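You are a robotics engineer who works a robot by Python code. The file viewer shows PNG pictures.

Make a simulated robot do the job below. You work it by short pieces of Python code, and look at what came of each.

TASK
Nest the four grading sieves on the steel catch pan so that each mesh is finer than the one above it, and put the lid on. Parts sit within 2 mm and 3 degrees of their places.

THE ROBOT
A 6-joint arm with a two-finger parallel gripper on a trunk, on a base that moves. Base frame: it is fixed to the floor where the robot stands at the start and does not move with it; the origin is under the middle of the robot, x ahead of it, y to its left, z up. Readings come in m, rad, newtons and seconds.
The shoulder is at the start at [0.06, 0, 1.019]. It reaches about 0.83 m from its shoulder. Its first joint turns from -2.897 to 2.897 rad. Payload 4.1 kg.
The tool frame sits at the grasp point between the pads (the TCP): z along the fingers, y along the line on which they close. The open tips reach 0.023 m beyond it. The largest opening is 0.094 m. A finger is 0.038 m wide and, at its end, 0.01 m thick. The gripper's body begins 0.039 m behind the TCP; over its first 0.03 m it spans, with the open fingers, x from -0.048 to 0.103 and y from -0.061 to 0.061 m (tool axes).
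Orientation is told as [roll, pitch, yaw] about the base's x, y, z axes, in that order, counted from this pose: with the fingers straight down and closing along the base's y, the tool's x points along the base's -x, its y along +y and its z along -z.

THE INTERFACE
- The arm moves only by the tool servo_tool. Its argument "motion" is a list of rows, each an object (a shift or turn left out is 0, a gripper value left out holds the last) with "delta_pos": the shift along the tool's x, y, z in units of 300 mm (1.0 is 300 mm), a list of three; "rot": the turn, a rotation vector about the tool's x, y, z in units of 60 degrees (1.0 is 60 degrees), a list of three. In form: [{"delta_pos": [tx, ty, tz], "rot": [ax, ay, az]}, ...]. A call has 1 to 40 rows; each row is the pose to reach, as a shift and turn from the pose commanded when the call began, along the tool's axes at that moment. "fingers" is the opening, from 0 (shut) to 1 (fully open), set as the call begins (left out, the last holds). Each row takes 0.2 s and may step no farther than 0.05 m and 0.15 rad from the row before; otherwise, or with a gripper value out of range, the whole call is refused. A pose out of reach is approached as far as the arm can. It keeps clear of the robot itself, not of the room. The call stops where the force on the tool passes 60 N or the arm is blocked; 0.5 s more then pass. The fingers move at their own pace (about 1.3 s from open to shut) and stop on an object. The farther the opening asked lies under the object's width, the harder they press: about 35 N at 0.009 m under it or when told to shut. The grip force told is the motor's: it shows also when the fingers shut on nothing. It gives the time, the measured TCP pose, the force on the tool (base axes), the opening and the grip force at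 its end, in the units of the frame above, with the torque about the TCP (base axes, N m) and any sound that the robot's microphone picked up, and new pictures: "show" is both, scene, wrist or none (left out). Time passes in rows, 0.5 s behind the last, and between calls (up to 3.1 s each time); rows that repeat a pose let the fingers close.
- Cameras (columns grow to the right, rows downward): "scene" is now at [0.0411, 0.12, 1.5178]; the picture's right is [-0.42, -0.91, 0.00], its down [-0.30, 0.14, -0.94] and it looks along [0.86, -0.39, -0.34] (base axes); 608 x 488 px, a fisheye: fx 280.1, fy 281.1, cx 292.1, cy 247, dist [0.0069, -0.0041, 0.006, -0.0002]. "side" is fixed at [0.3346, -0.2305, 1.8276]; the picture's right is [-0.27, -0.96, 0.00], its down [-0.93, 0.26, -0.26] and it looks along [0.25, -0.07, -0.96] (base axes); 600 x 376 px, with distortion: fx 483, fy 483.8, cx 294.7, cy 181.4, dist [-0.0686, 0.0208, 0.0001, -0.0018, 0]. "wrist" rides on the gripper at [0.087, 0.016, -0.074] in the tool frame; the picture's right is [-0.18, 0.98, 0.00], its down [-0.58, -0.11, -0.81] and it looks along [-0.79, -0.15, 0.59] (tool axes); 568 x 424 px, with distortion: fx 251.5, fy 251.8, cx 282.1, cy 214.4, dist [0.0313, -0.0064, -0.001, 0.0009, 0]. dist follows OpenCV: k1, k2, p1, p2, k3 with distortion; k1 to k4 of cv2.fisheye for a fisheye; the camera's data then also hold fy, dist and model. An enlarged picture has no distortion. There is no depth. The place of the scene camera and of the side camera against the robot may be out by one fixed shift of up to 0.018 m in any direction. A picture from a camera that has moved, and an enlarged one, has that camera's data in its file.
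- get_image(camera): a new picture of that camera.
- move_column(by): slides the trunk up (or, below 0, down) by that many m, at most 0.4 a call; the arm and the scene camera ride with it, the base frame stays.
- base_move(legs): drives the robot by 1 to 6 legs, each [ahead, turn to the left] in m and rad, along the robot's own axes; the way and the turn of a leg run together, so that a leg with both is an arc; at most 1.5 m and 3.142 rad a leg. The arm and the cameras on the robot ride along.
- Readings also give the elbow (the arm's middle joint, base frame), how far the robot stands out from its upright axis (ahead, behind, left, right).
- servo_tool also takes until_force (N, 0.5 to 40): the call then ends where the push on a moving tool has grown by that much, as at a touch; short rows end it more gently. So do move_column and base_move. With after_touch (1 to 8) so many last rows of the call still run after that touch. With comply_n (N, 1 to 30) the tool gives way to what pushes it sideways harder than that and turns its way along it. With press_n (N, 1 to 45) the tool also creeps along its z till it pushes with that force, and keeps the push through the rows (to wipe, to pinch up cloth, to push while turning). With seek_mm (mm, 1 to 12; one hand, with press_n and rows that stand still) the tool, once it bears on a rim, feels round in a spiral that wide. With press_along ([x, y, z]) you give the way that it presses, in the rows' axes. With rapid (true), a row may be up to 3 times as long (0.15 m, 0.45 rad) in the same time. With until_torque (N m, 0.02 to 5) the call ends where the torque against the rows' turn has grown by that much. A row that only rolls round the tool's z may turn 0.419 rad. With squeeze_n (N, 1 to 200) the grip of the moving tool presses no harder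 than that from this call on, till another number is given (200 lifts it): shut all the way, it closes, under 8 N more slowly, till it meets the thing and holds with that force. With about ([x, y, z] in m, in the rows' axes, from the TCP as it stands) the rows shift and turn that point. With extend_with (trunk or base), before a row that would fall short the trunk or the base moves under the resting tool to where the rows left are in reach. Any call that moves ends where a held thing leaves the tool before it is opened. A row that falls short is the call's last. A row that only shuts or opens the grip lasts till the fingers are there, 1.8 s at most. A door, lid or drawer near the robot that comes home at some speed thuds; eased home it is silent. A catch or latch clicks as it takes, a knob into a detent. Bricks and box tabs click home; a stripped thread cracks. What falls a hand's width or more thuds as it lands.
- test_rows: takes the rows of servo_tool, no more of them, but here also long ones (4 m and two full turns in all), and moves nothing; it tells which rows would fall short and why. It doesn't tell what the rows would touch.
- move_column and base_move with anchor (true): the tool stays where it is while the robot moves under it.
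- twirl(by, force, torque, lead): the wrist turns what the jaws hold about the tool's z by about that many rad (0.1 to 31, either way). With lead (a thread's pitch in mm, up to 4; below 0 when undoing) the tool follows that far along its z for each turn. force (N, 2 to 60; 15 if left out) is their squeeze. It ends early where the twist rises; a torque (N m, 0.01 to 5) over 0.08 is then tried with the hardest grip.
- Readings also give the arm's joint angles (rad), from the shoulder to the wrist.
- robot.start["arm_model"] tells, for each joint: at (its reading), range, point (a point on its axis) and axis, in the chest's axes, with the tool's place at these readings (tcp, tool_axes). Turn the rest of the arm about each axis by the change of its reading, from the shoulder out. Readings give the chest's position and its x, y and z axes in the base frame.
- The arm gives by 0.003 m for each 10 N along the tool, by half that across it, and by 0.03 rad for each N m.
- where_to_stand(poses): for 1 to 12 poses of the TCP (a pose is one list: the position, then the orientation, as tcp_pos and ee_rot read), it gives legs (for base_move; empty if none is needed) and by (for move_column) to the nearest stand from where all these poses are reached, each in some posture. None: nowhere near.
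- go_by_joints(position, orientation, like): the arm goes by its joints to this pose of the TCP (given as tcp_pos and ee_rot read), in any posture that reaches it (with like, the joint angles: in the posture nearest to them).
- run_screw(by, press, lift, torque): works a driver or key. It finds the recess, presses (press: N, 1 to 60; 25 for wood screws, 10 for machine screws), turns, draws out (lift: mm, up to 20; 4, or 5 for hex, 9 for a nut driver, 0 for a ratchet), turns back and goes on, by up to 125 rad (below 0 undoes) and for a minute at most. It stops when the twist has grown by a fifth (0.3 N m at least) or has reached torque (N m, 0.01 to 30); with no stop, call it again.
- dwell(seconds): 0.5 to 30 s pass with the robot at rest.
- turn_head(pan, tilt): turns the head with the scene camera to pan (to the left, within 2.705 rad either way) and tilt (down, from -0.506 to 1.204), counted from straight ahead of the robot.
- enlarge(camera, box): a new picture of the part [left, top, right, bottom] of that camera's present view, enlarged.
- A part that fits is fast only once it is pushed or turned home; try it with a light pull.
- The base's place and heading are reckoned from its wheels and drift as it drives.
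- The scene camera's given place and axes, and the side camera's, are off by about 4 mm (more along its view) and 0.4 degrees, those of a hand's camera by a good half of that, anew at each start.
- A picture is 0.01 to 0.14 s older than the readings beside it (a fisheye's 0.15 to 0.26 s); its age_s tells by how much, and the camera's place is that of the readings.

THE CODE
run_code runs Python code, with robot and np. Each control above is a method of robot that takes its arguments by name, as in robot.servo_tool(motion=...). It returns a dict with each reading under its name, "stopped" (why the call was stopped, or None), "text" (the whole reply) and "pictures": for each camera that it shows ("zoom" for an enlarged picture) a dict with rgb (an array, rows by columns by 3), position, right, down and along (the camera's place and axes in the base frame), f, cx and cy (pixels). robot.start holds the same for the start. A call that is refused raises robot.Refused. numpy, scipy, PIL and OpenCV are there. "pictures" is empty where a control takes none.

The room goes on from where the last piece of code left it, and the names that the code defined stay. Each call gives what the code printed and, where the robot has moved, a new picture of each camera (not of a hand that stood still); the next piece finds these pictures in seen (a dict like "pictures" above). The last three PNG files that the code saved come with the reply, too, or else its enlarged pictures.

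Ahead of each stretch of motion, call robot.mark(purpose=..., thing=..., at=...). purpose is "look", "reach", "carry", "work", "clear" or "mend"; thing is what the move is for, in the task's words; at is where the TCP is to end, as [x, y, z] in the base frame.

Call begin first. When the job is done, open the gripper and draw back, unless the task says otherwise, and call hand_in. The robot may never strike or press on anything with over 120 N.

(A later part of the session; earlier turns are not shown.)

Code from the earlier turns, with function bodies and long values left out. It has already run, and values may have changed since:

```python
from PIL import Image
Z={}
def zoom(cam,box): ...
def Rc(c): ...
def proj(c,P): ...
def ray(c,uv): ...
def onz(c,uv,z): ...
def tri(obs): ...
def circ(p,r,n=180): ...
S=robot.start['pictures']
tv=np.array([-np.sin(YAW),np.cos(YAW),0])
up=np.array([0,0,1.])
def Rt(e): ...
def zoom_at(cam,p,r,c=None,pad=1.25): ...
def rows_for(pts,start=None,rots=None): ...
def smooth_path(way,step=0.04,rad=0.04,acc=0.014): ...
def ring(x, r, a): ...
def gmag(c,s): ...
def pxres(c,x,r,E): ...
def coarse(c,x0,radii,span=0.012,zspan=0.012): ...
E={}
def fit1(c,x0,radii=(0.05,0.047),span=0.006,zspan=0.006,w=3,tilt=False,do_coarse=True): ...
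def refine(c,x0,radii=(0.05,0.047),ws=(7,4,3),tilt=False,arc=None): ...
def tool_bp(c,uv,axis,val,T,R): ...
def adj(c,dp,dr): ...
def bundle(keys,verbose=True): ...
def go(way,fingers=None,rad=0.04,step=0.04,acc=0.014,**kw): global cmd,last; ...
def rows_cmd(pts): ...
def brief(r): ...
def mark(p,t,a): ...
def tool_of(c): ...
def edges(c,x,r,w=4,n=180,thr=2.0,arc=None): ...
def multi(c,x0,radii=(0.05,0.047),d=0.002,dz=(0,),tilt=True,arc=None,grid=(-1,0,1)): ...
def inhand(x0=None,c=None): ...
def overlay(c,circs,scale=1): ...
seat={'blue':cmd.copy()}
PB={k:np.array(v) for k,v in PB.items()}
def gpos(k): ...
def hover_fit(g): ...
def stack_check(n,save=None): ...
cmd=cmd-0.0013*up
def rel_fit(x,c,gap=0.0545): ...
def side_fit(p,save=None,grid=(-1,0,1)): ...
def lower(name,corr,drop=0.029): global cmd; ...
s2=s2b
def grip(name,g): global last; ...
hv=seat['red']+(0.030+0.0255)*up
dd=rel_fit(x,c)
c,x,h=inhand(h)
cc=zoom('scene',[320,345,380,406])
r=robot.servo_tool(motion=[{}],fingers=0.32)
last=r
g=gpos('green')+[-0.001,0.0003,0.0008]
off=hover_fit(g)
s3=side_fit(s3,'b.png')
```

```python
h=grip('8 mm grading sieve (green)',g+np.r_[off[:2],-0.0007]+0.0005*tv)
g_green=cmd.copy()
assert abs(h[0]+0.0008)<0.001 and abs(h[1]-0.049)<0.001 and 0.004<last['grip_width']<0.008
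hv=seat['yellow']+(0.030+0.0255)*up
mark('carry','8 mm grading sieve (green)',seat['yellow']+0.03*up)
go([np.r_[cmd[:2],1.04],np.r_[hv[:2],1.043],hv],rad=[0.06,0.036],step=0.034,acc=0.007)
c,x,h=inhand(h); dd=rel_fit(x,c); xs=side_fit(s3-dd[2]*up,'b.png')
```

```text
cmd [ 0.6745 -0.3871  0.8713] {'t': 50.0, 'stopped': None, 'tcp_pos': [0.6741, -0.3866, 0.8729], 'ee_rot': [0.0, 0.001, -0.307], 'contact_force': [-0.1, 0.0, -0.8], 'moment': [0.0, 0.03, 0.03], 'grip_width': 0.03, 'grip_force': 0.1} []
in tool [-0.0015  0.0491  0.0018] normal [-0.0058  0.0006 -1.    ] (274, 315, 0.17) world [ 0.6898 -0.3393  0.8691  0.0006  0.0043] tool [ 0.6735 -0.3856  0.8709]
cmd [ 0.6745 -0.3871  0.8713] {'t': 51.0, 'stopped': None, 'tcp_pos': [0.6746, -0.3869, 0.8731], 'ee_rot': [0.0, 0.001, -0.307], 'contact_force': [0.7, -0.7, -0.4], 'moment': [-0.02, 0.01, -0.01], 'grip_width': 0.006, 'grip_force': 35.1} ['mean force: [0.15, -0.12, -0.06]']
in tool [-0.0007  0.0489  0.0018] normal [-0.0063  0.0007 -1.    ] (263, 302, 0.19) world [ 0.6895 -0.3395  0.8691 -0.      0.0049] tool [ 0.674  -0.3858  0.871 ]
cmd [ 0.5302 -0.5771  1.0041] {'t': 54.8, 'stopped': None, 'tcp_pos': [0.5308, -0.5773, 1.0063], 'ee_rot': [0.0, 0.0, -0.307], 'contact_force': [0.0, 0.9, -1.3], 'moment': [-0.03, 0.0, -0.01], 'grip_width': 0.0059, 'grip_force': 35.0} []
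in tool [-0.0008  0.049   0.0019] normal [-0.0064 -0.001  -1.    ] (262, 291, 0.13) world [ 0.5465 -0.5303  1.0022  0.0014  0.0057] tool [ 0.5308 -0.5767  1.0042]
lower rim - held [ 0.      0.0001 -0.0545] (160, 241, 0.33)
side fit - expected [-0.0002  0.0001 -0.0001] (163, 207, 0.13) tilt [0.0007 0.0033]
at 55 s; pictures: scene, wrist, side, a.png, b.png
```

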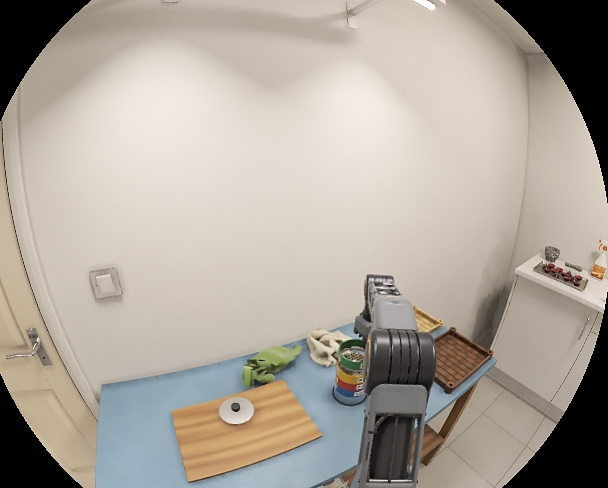

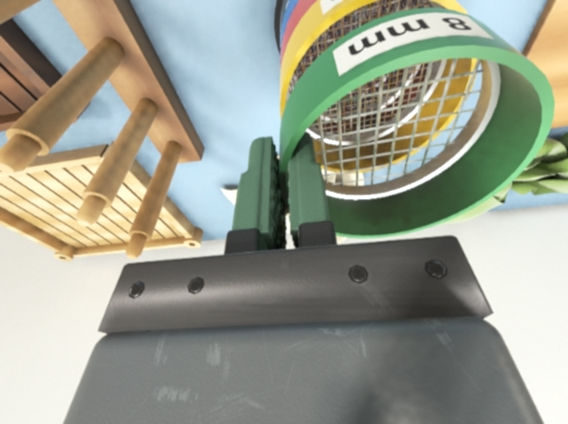

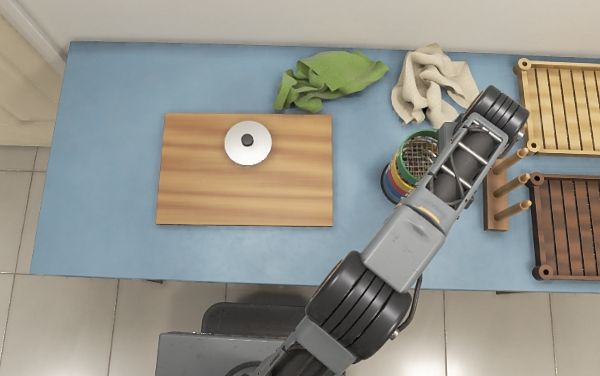

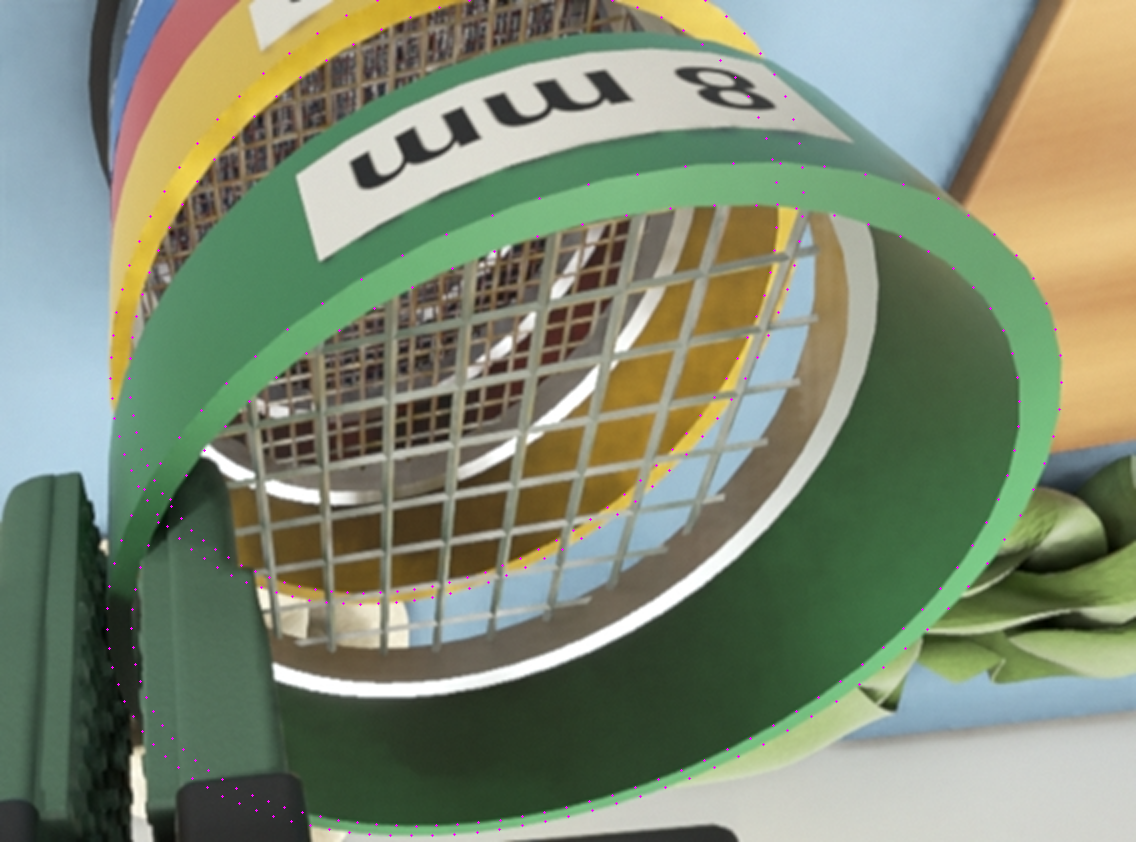

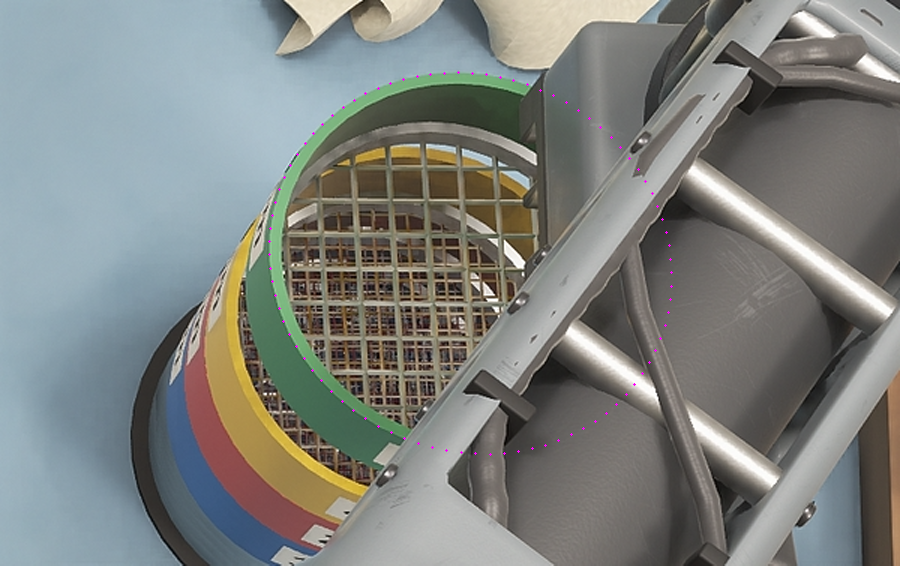

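```python
r=lower('8 mm grading sieve (green)',[0.0,0.0001])
c,x,h=inhand(h); x_green=x.copy(); T_green=tool_of(c)[0]; s4=side_fit(s3+0.0292*up); cc=zoom('scene',[316,338,384,406])
Image.fromarray(overlay(cc,[],1.5)).save('c.png')
ims=[]
for w in ('w4','w5'):
    cl=Z[w,'lid']; xl,ee,q=multi(cl,[0.712,-0.221,0.843],radii=(0.05,),tilt=False,dz=(-0.003,0,0.003),grid=(-2,-1,0,1,2)); print(w,xl,q); E[w,'lid']=(xl,ee)
    ims.append(overlay(cl,[(xl,0.05),(xl+0.022*up,0.0125),(xl+0.009*up,0.0125)],1.6))
Image.fromarray(np.hstack(ims)).save('a.png')
cl=Z['scene2','lid']; xl=E['scene2','lid'][0]
Image.fromarray(overlay(cl,[(xl,0.05),(xl+0.022*up,0.0125),(xl+0.009*up,0.0125)],1.6)).save('b.png')
```

```text
cmd [ 0.5315 -0.5762  0.9794] {'t': 57.4, 'stopped': "stopped in row 10: the force on the tool changed by as much as was asked; the commanded pose now lies on the row's line, as far along as the tool got", 'tcp_pos': [0.5315, -0.5762, 0.9794], 'ee_rot': [0.0, 0.0, -0.307], 'contact_force': [0.3, 0.3, 1.3], 'moment': [-0.03, -0.01, 0.0], 'grip_width': 0.0059, 'grip_force': 35.2} []
in tool [-0.0008  0.049   0.0019] normal [-0.0068 -0.0013 -1.    ] (257, 288, 0.15) world [ 0.5454 -0.5291  0.977   0.0025  0.0046] tool [ 0.5298 -0.5755  0.9789]
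side fit - expected [-0.      0.0001 -0.0008] (175, 237, 0.17) tilt [-0.0031 -0.0086]
w4 [ 0.7125 -0.2214  0.8417] (128, 164, 0.2)
w5 [ 0.7121 -0.2208  0.8416] (153, 172, 0.17)
at 57 s; pictures: scene, wrist, side, c.png, a.png, b.png
```

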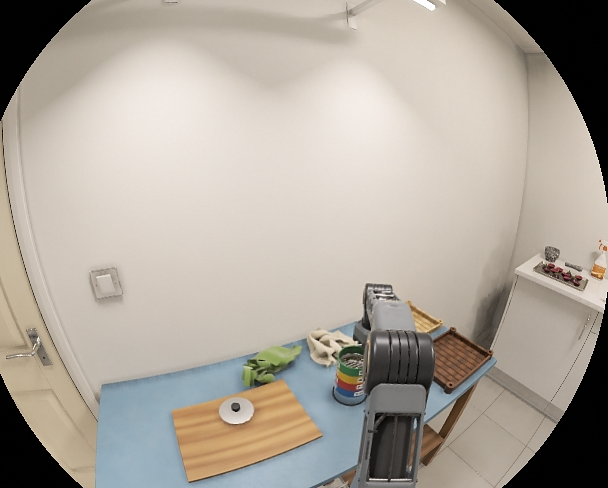

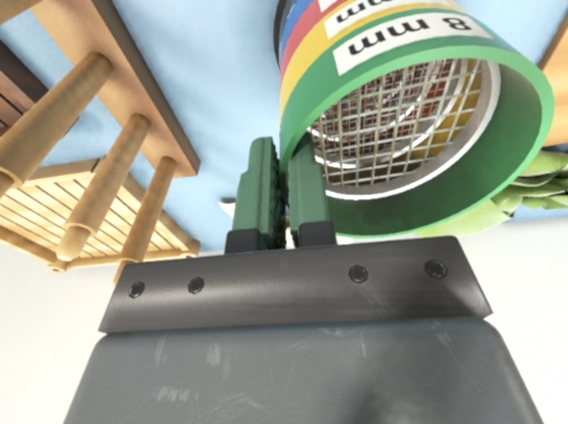

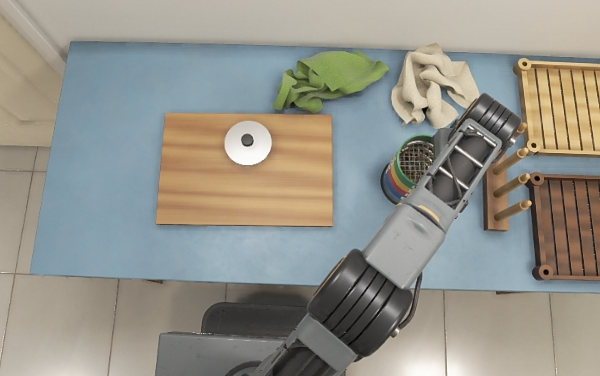

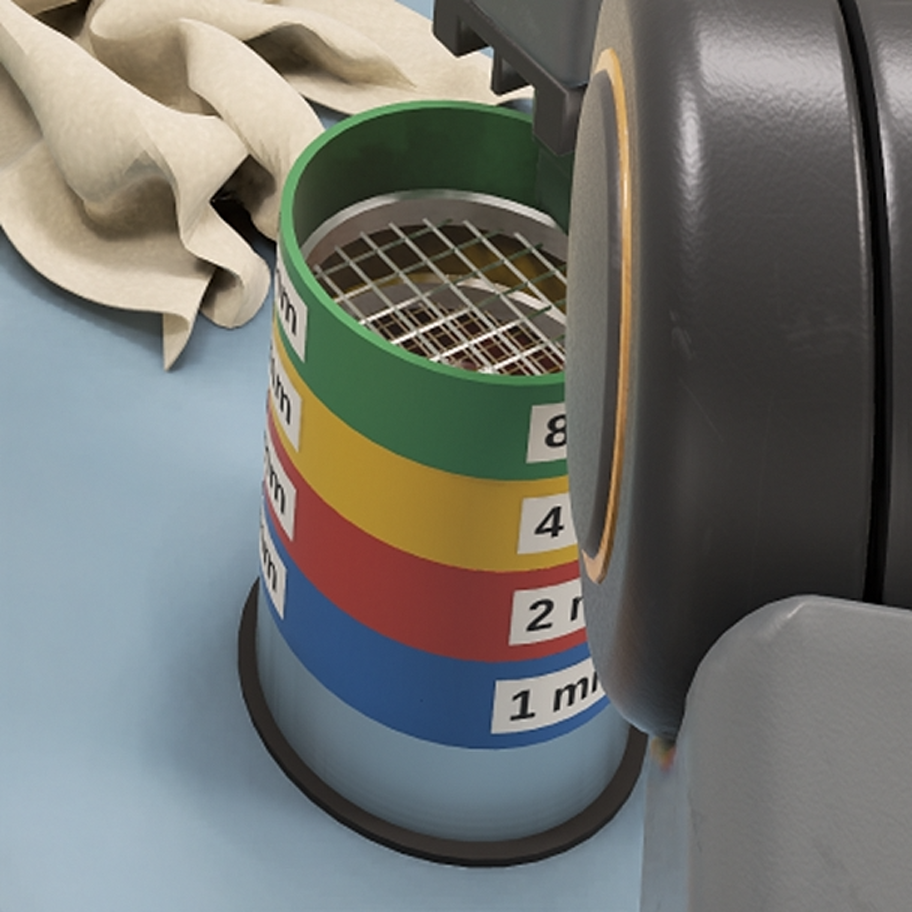

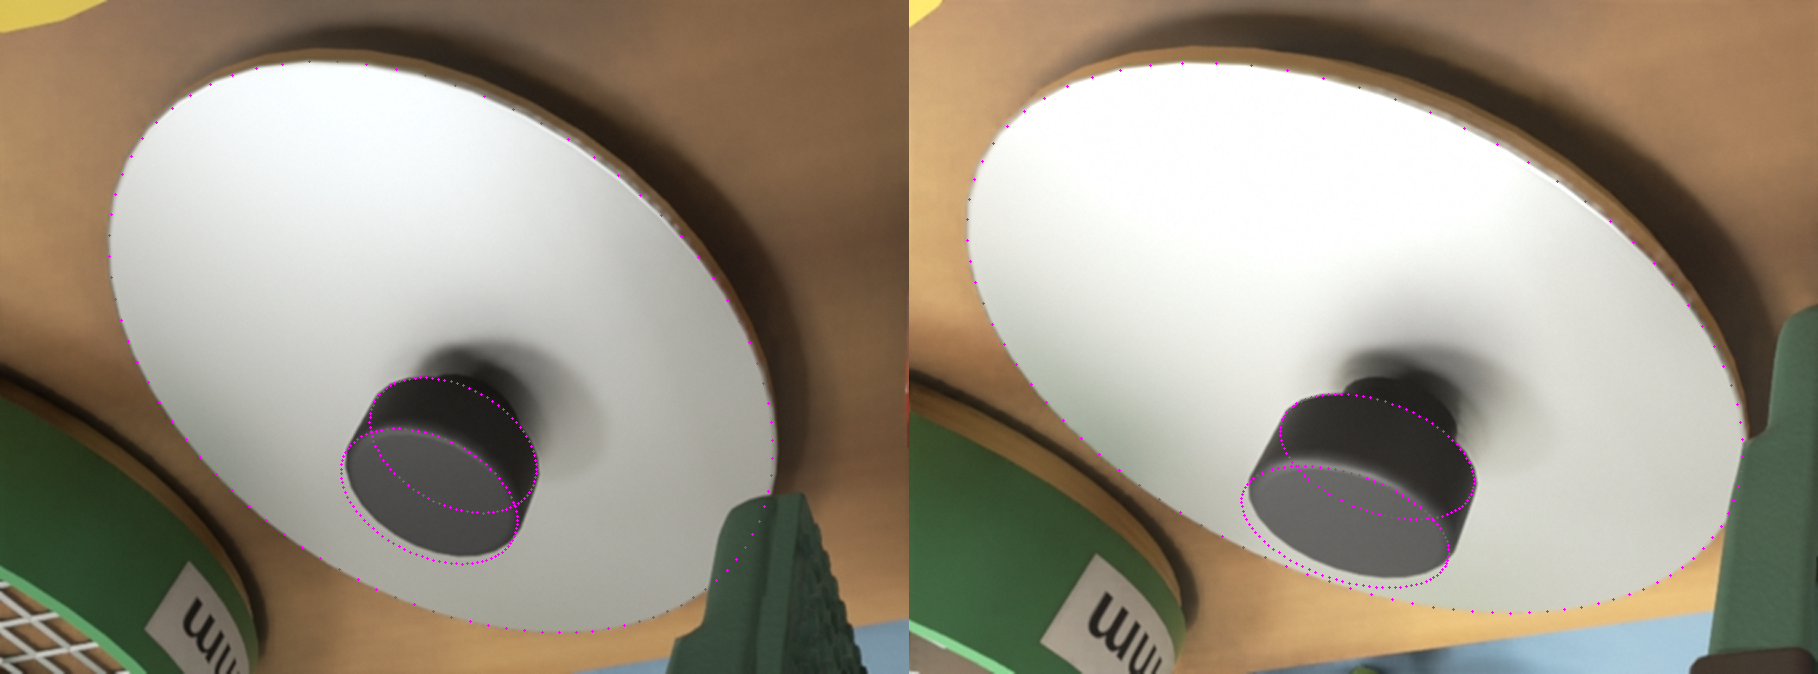

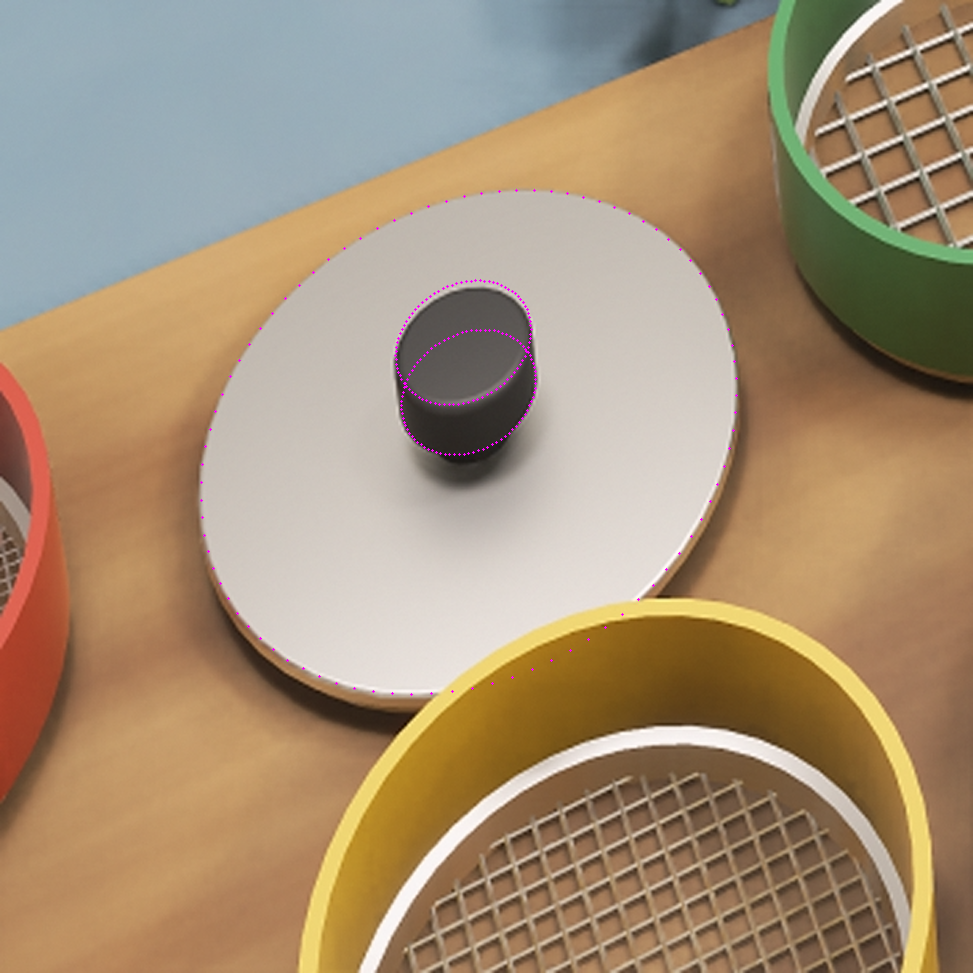

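```python
seat['green']=cmd.copy()
mark('clear','8 mm grading sieve (green)',cmd)
r=robot.servo_tool(motion=[{}],fingers=0.48); brief(r); last=r
assert r['grip_width']>0.04
g=g_green+0.0475*tv+PB['lid']-PB['green']; g[2]=0.8665
mark('reach','lid',g)
go([cmd+0.095*up,np.r_[g[:2],1.02],g+0.035*up],rad=[0.03,0.09],step=0.042,acc=0.006)
s4=side_fit(s4,'b.png')
LB=[150,0,430,240]
c=zoom('wrist',LB); Tt,Rr=tool_of(c)
xl,ee,q=multi(c,[0.712,-0.221,0.842],radii=(0.05,),tilt=False,dz=(-0.003,0,0.003),grid=(-2,-1,0,1,2)); hl=Rr.T@(xl-Tt); print(xl,q,'in tool',hl)
def true_tool(h): return np.array([0.0854,0.0155,-0.0752])*0+1.02*(h-np.array([-0.0008,0.049,0.0016]))+np.array([0,0.0478,0.0047])
print('corrected',true_tool(hl))
Image.fromarray(overlay(c,[(xl,0.05),(xl+0.021*up,0.0125)],2)).save('a.png')
```

```text
cmd [ 0.5302 -0.577   0.9794] {'t': 58.3, 'stopped': None, 'tcp_pos': [0.5314, -0.5762, 0.9792], 'ee_rot': [0.0, 0.001, -0.307], 'contact_force': [-0.2, -0.6, -1.0], 'moment': [0.02, 0.0, -0.01], 'grip_width': 0.0452, 'grip_force': 0.1} ['mean force: [0.11, 0.06, 0.29]']
cmd [ 0.7115 -0.2248  0.9015] {'t': 62.9, 'stopped': None, 'tcp_pos': [0.7109, -0.2259, 0.9017], 'ee_rot': [0.0, 0.0, -0.307], 'contact_force': [0.0, 0.3, 0.0], 'moment': [0.01, -0.03, 0.02], 'grip_width': 0.0452, 'grip_force': 0.1} []
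side fit - expected [-0.0003  0.0003  0.0009] (317, 336, 0.08) tilt [ 0.0001 -0.0007]
[ 0.7124 -0.2226  0.8418] (106, 125, 0.25) in tool [-0.0007  0.0015  0.059 ]
corrected [ 0.0001 -0.0007  0.0633]
at 63 s; pictures: scene, wrist, side, b.png, a.png
```

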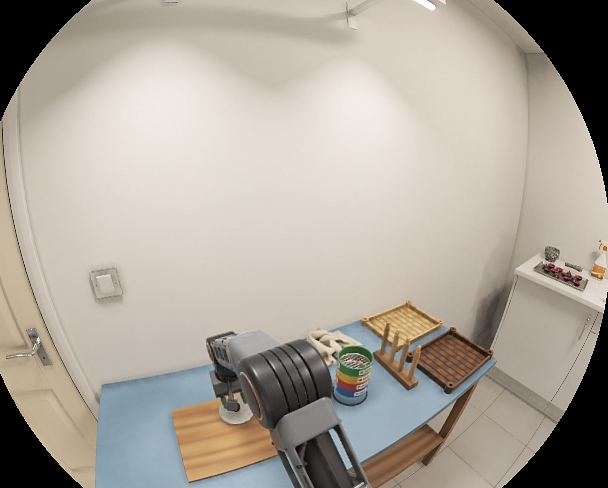

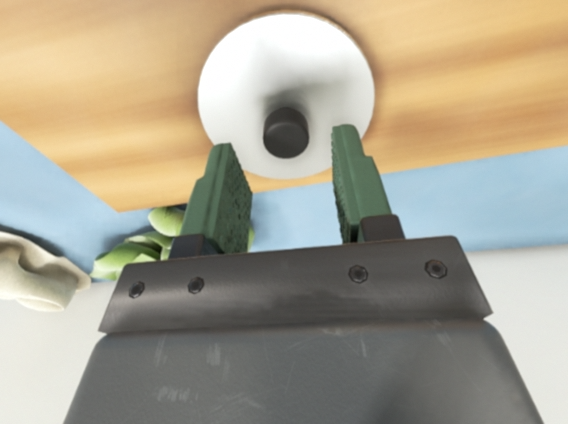

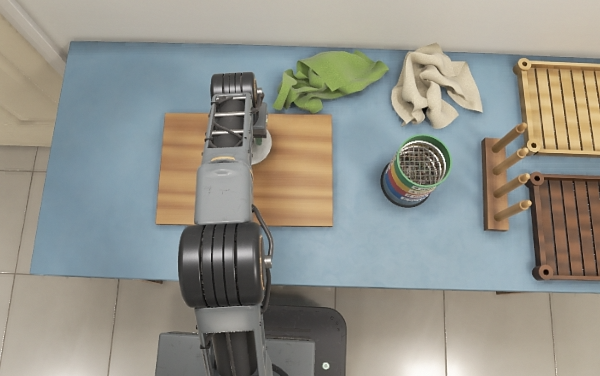

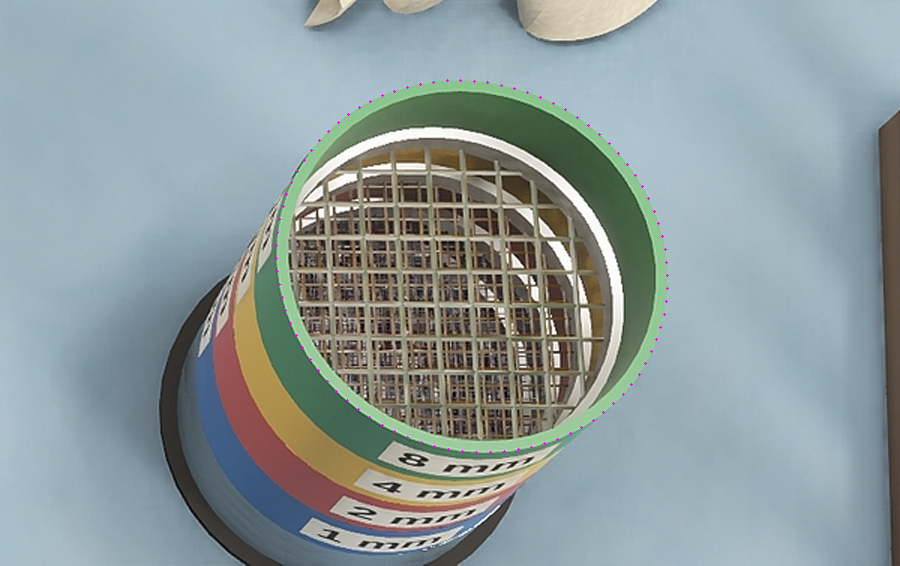

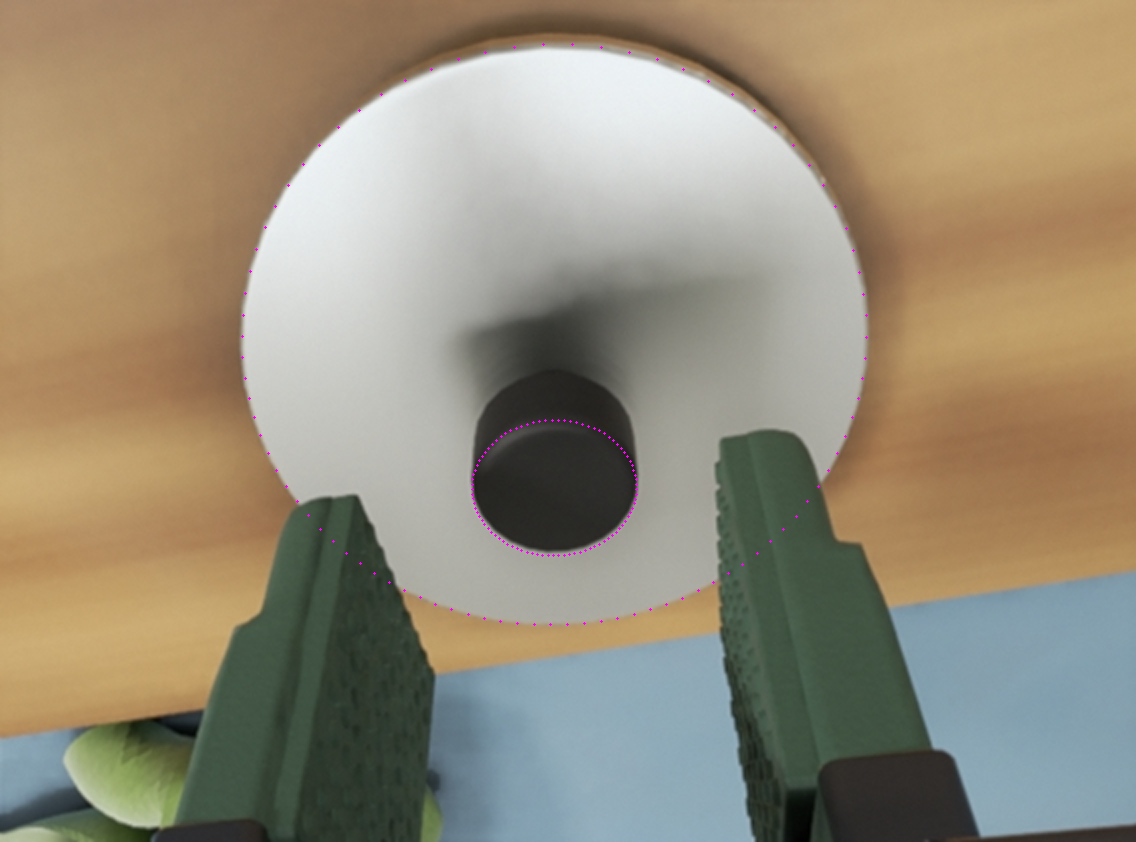

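```python
g=cmd-0.0358*up-0.0005*tv
mark('reach','lid',g)
r=go([g],step=0.016,acc=0.007)
assert not r['stopped'] and np.linalg.norm(r['contact_force'])<4
def lid_inhand(h0):
    c=zoom('wrist',LB); Tt,Rr=tool_of(c)
    x,ee,q=multi(c,Tt+Rr@h0,radii=(0.05,),tilt=False,dz=(-0.001,0,0.001),d=0.001); xt=refine(c,x,radii=(0.05,),tilt=True,ws=(3,3))[0]
    print('lid in tool',Rr.T@(x-Tt),q,'world',x,'tilt',xt[3:]); return c,x,Rr.T@(x-Tt)
c,x,hl=lid_inhand(hl+[0,0.0005,-0.035])
r=robot.servo_tool(motion=[{}],fingers=0); last=r; brief(r)
c,x,hl=lid_inhand(hl)
Image.fromarray(overlay(c,[(x,0.05)],2)).save('a.png')
```

```text
cmd [ 0.7114 -0.2253  0.8657] {'t': 64.1, 'stopped': None, 'tcp_pos': [0.7134, -0.2235, 0.8653], 'ee_rot': [0.0, 0.001, -0.307], 'contact_force': [0.4, -0.4, -0.2], 'moment': [0.01, 0.01, -0.01], 'grip_width': 0.0452, 'grip_force': 0.0} []
lid in tool [-0.0006  0.0017  0.0237] (82, 146, 0.44) world [ 0.7123 -0.2222  0.8416] tilt [0.0099 0.0057]
cmd [ 0.7114 -0.2253  0.8657] {'t': 65.3, 'stopped': None, 'tcp_pos': [0.7131, -0.2237, 0.8652], 'ee_rot': [-0.002, 0.001, -0.307], 'contact_force': [0.5, -0.4, 0.8], 'moment': [-0.01, 0.01, -0.02], 'grip_width': 0.0244, 'grip_force': 34.4} ['mean force: [0.1, 0.06, 0.01]']
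lid in tool [-0.0008  0.0015  0.0235] (69, 147, 0.53) world [ 0.7122 -0.2226  0.8417] tilt [0.0086 0.0047]
at 65 s; pictures: scene, wrist, side, a.png
```

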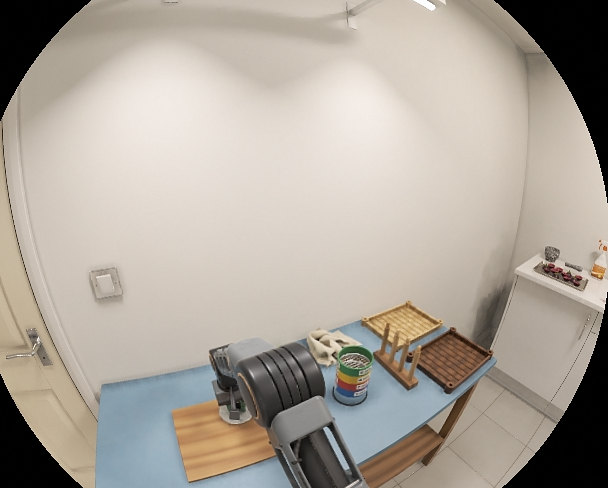

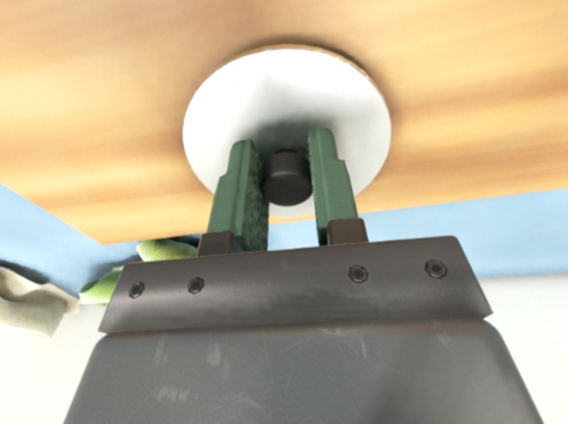

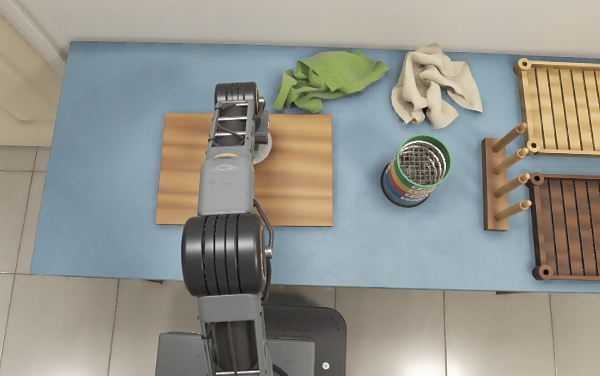

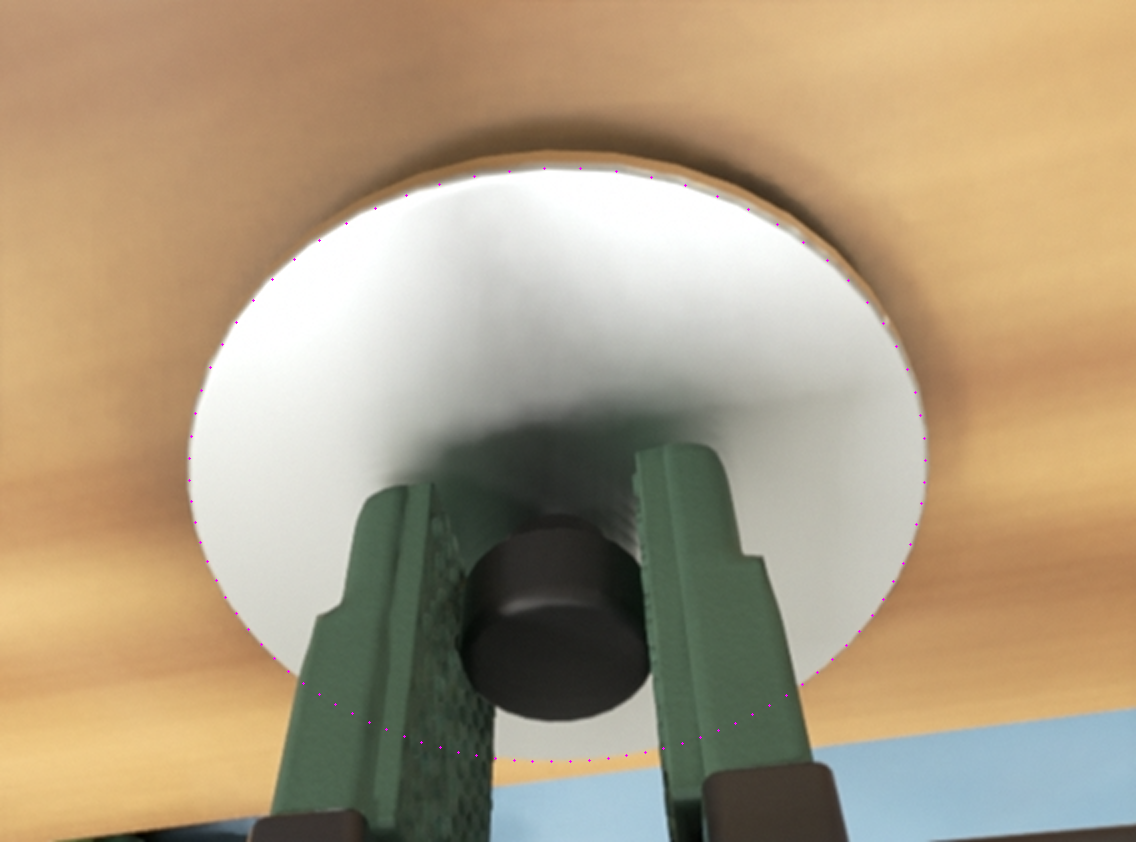

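```python
lid_seat=seat['green']+0.0484*tv+0.0246*up
hv=lid_seat+0.025*up
mark('carry','lid',lid_seat)
go([np.r_[cmd[:2],1.07],np.r_[hv[:2],1.072],hv],rad=[0.10,0.04],step=0.038,acc=0.007)
c,x,hl=lid_inhand(hl)
xp,ee,q=multi(c,x[:3]-0.0275*up,tilt=False,d=0.0015,dz=(-0.0015,0,0.0015)); dd=xp-x; print('rim - lid',dd,q)
Image.fromarray(overlay(c,[(x,0.05),(xp,0.05),(xp,0.047)],2)).save('a.png')
def side_lid(p,save=None):
    u=proj(S['side'],p-0.02*up)[0].astype(int)
    cs=zoom('side',[int(u[0]-55),int(u[1]-40),int(u[0]+55),int(u[1]+40)])
    xs,ee,q=multi(cs,p,radii=(0.05,),tilt=False,dz=(-0.003,0,0.003)); print('side lid - expected',xs-p,q,'tilt',refine(cs,xs,radii=(0.05,),tilt=True,ws=(3,3))[0][3:])
    if save: Image.fromarray(overlay(cs,[(xs,0.05)],1.5)).save(save)
    return xs
side_lid(s4-dd[2]*up,'b.png')
cc=zoom('scene',[328,325,384,381]);Image.fromarray(overlay(cc,[],1.5)).save('c.png')
```

```text
cmd [ 0.5449 -0.5309  1.029 ] {'t': 69.6, 'stopped': None, 'tcp_pos': [0.5457, -0.5308, 1.0303], 'ee_rot': [0.0, 0.001, -0.307], 'contact_force': [0.0, -0.4, -0.8], 'moment': [-0.01, 0.0, 0.0], 'grip_width': 0.0244, 'grip_force': 35.0} []
lid in tool [-0.0008  0.0016  0.0236] (95, 139, 0.34) world [ 0.5463 -0.5289  1.0047] tilt [ 0.0068 -0.0007]
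rim - lid [-0.0004  0.0006 -0.0264] (93, 128, 0.27)
side lid - expected [-0.0033  0.0022  0.0059] (40, 78, 0.49) tilt [ 0.0192 -0.0013]
at 70 s; pictures: scene, wrist, side, a.png, b.png, c.png
```

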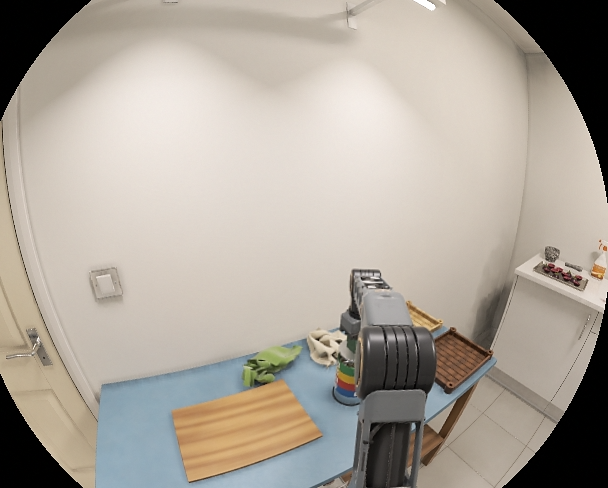

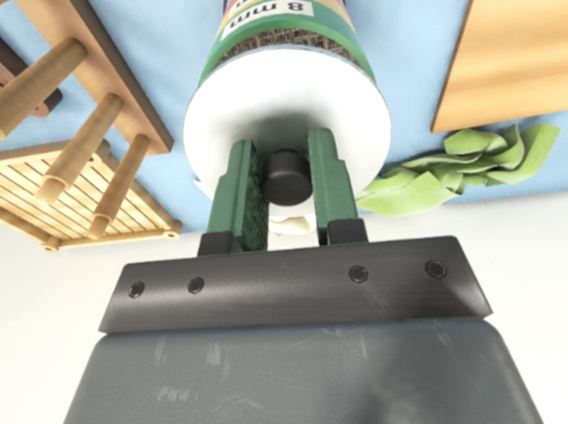

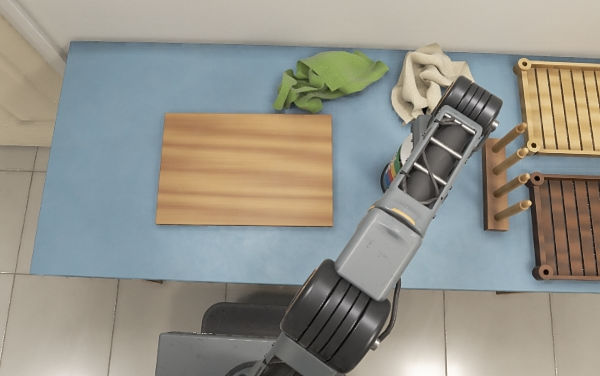

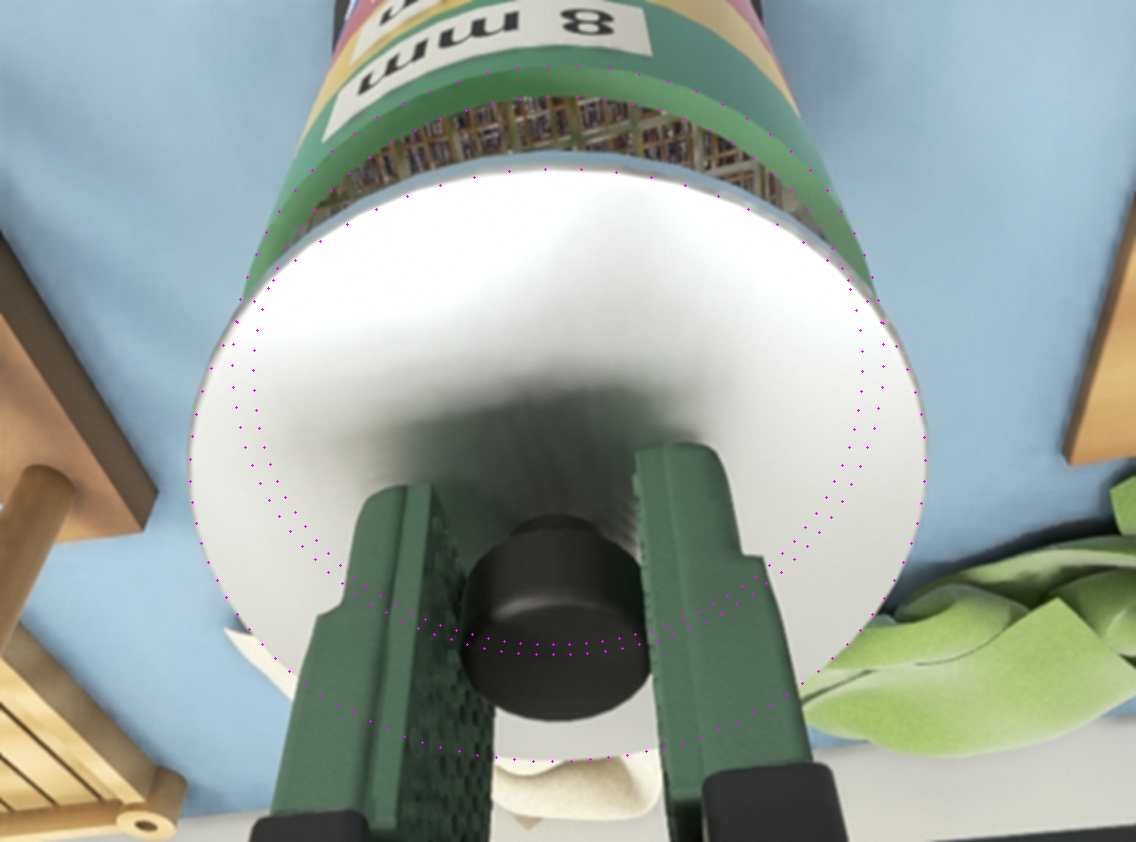

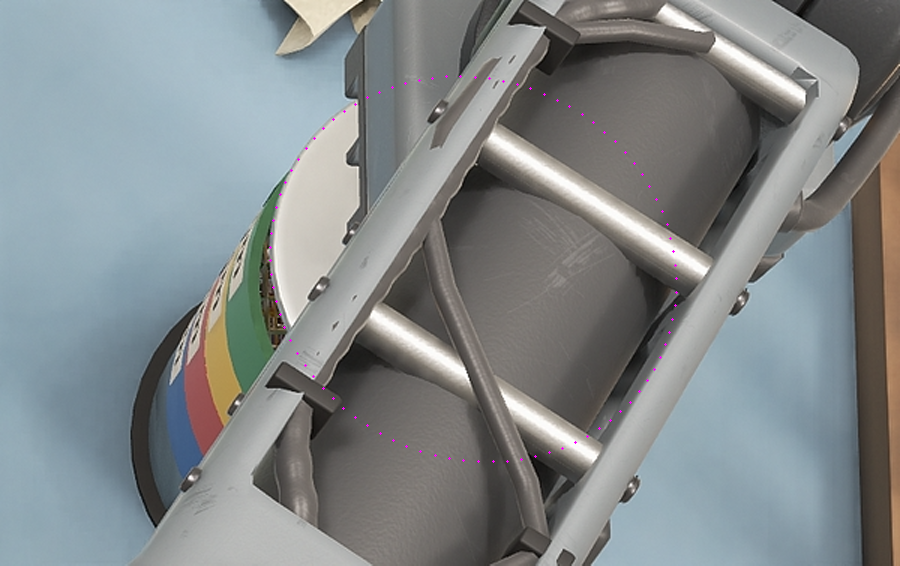

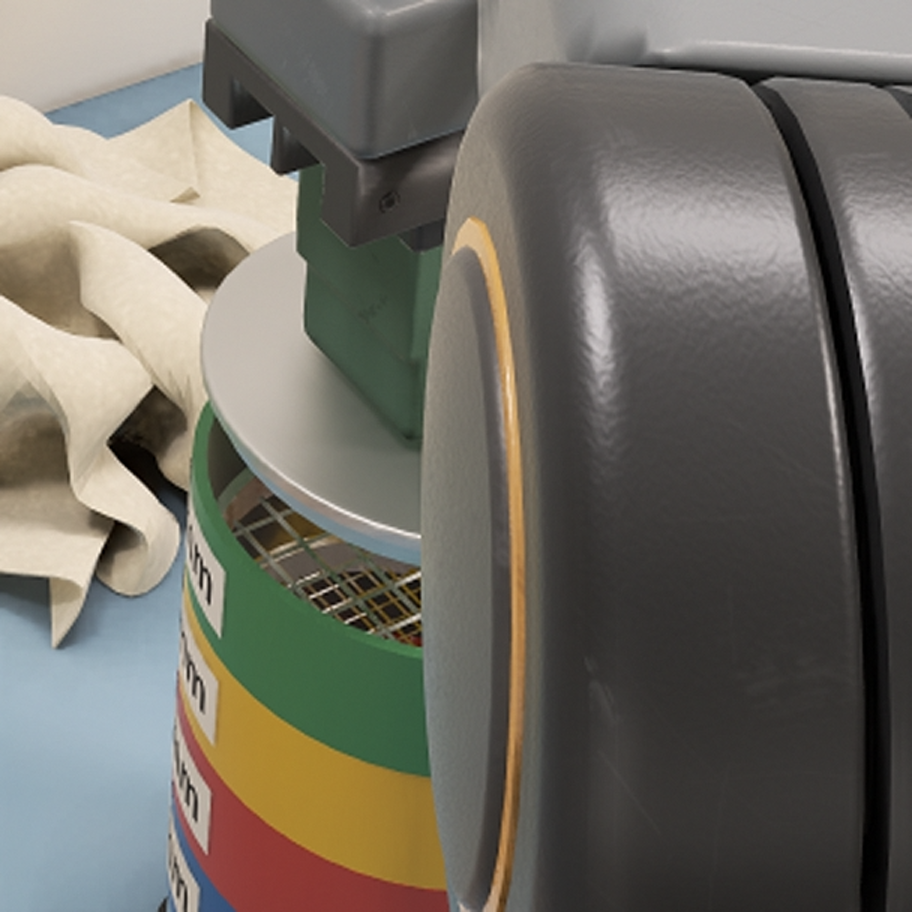

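```python
corr=np.array([-0.0002,0.0005,0]); tg=cmd+corr-0.030*up
mark('carry','lid',cmd+corr-0.024*up)
r=go([cmd+corr-0.007*up,tg],rad=0.003,step=0.004,acc=0.002,until_force=8); cmd=np.r_[tg[:2],cmd[2]]
print(r['text'])
c,x,hl=lid_inhand(hl)
Image.fromarray(overlay(c,[],2)).save('a.png')
cc=zoom('scene',[325,330,381,386]);Image.fromarray(overlay(cc,[],1.5)).save('c.png')
```

```text
cmd [ 0.5454 -0.5308  1.0039] {'t': 72.5, 'stopped': "stopped in row 10: the force on the tool changed by as much as was asked; the commanded pose now lies on the row's line, as far along as the tool got", 'tcp_pos': [0.5454, -0.5308, 1.0039], 'ee_rot': [0.0, 0.0, -0.307], 'contact_force': [-0.1, 0.1, 1.2], 'moment': [-0.01, -0.01, -0.01], 'grip_width': 0.0244, 'grip_force': 35.5} []
t: 72.5
tcp_pos: [0.5454, -0.5308, 1.0039]
ee_rot: [0.0, 0.0, -0.307]
contact_force: [-0.1, 0.1, 1.2]
moment: [-0.01, -0.01, -0.01]
grip_width: 0.0244
grip_force: 35.5
joint angles: [0.565, 0.599, 0.0, 1.306, -0.002, 1.239, -0.565]
elbow: [0.3331, -0.2768, 1.2566]
joints allow a turn about the tool's z of: [3.491, -2.443]
trunk travel left (down, up): [-0.45, 0.14]
robot x, y, heading: [0.1464, -0.1008, -0.306]
stands out: [0.564, 0.264, 0.268, 0.339]
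chest position: [0.1446, -0.1016, 1.0185]
chest axes: [[0.9532, -0.3025, 0.0], [0.3025, 0.9532, 0.0], [0.0, 0.0, 1.0]]
head pan, tilt: [-0.431, 0.342]
stopped in row 10: the force on the tool changed by as much as was asked; the commanded pose now lies on the row's line, as far along as the tool got
lid in tool [-0.0008  0.0016  0.0236] (104, 145, 0.3) world [ 0.5468 -0.5275  0.9784] tilt [ 0.0055 -0.0024]
at 72 s; pictures: scene, wrist, side, a.png, c.png
```

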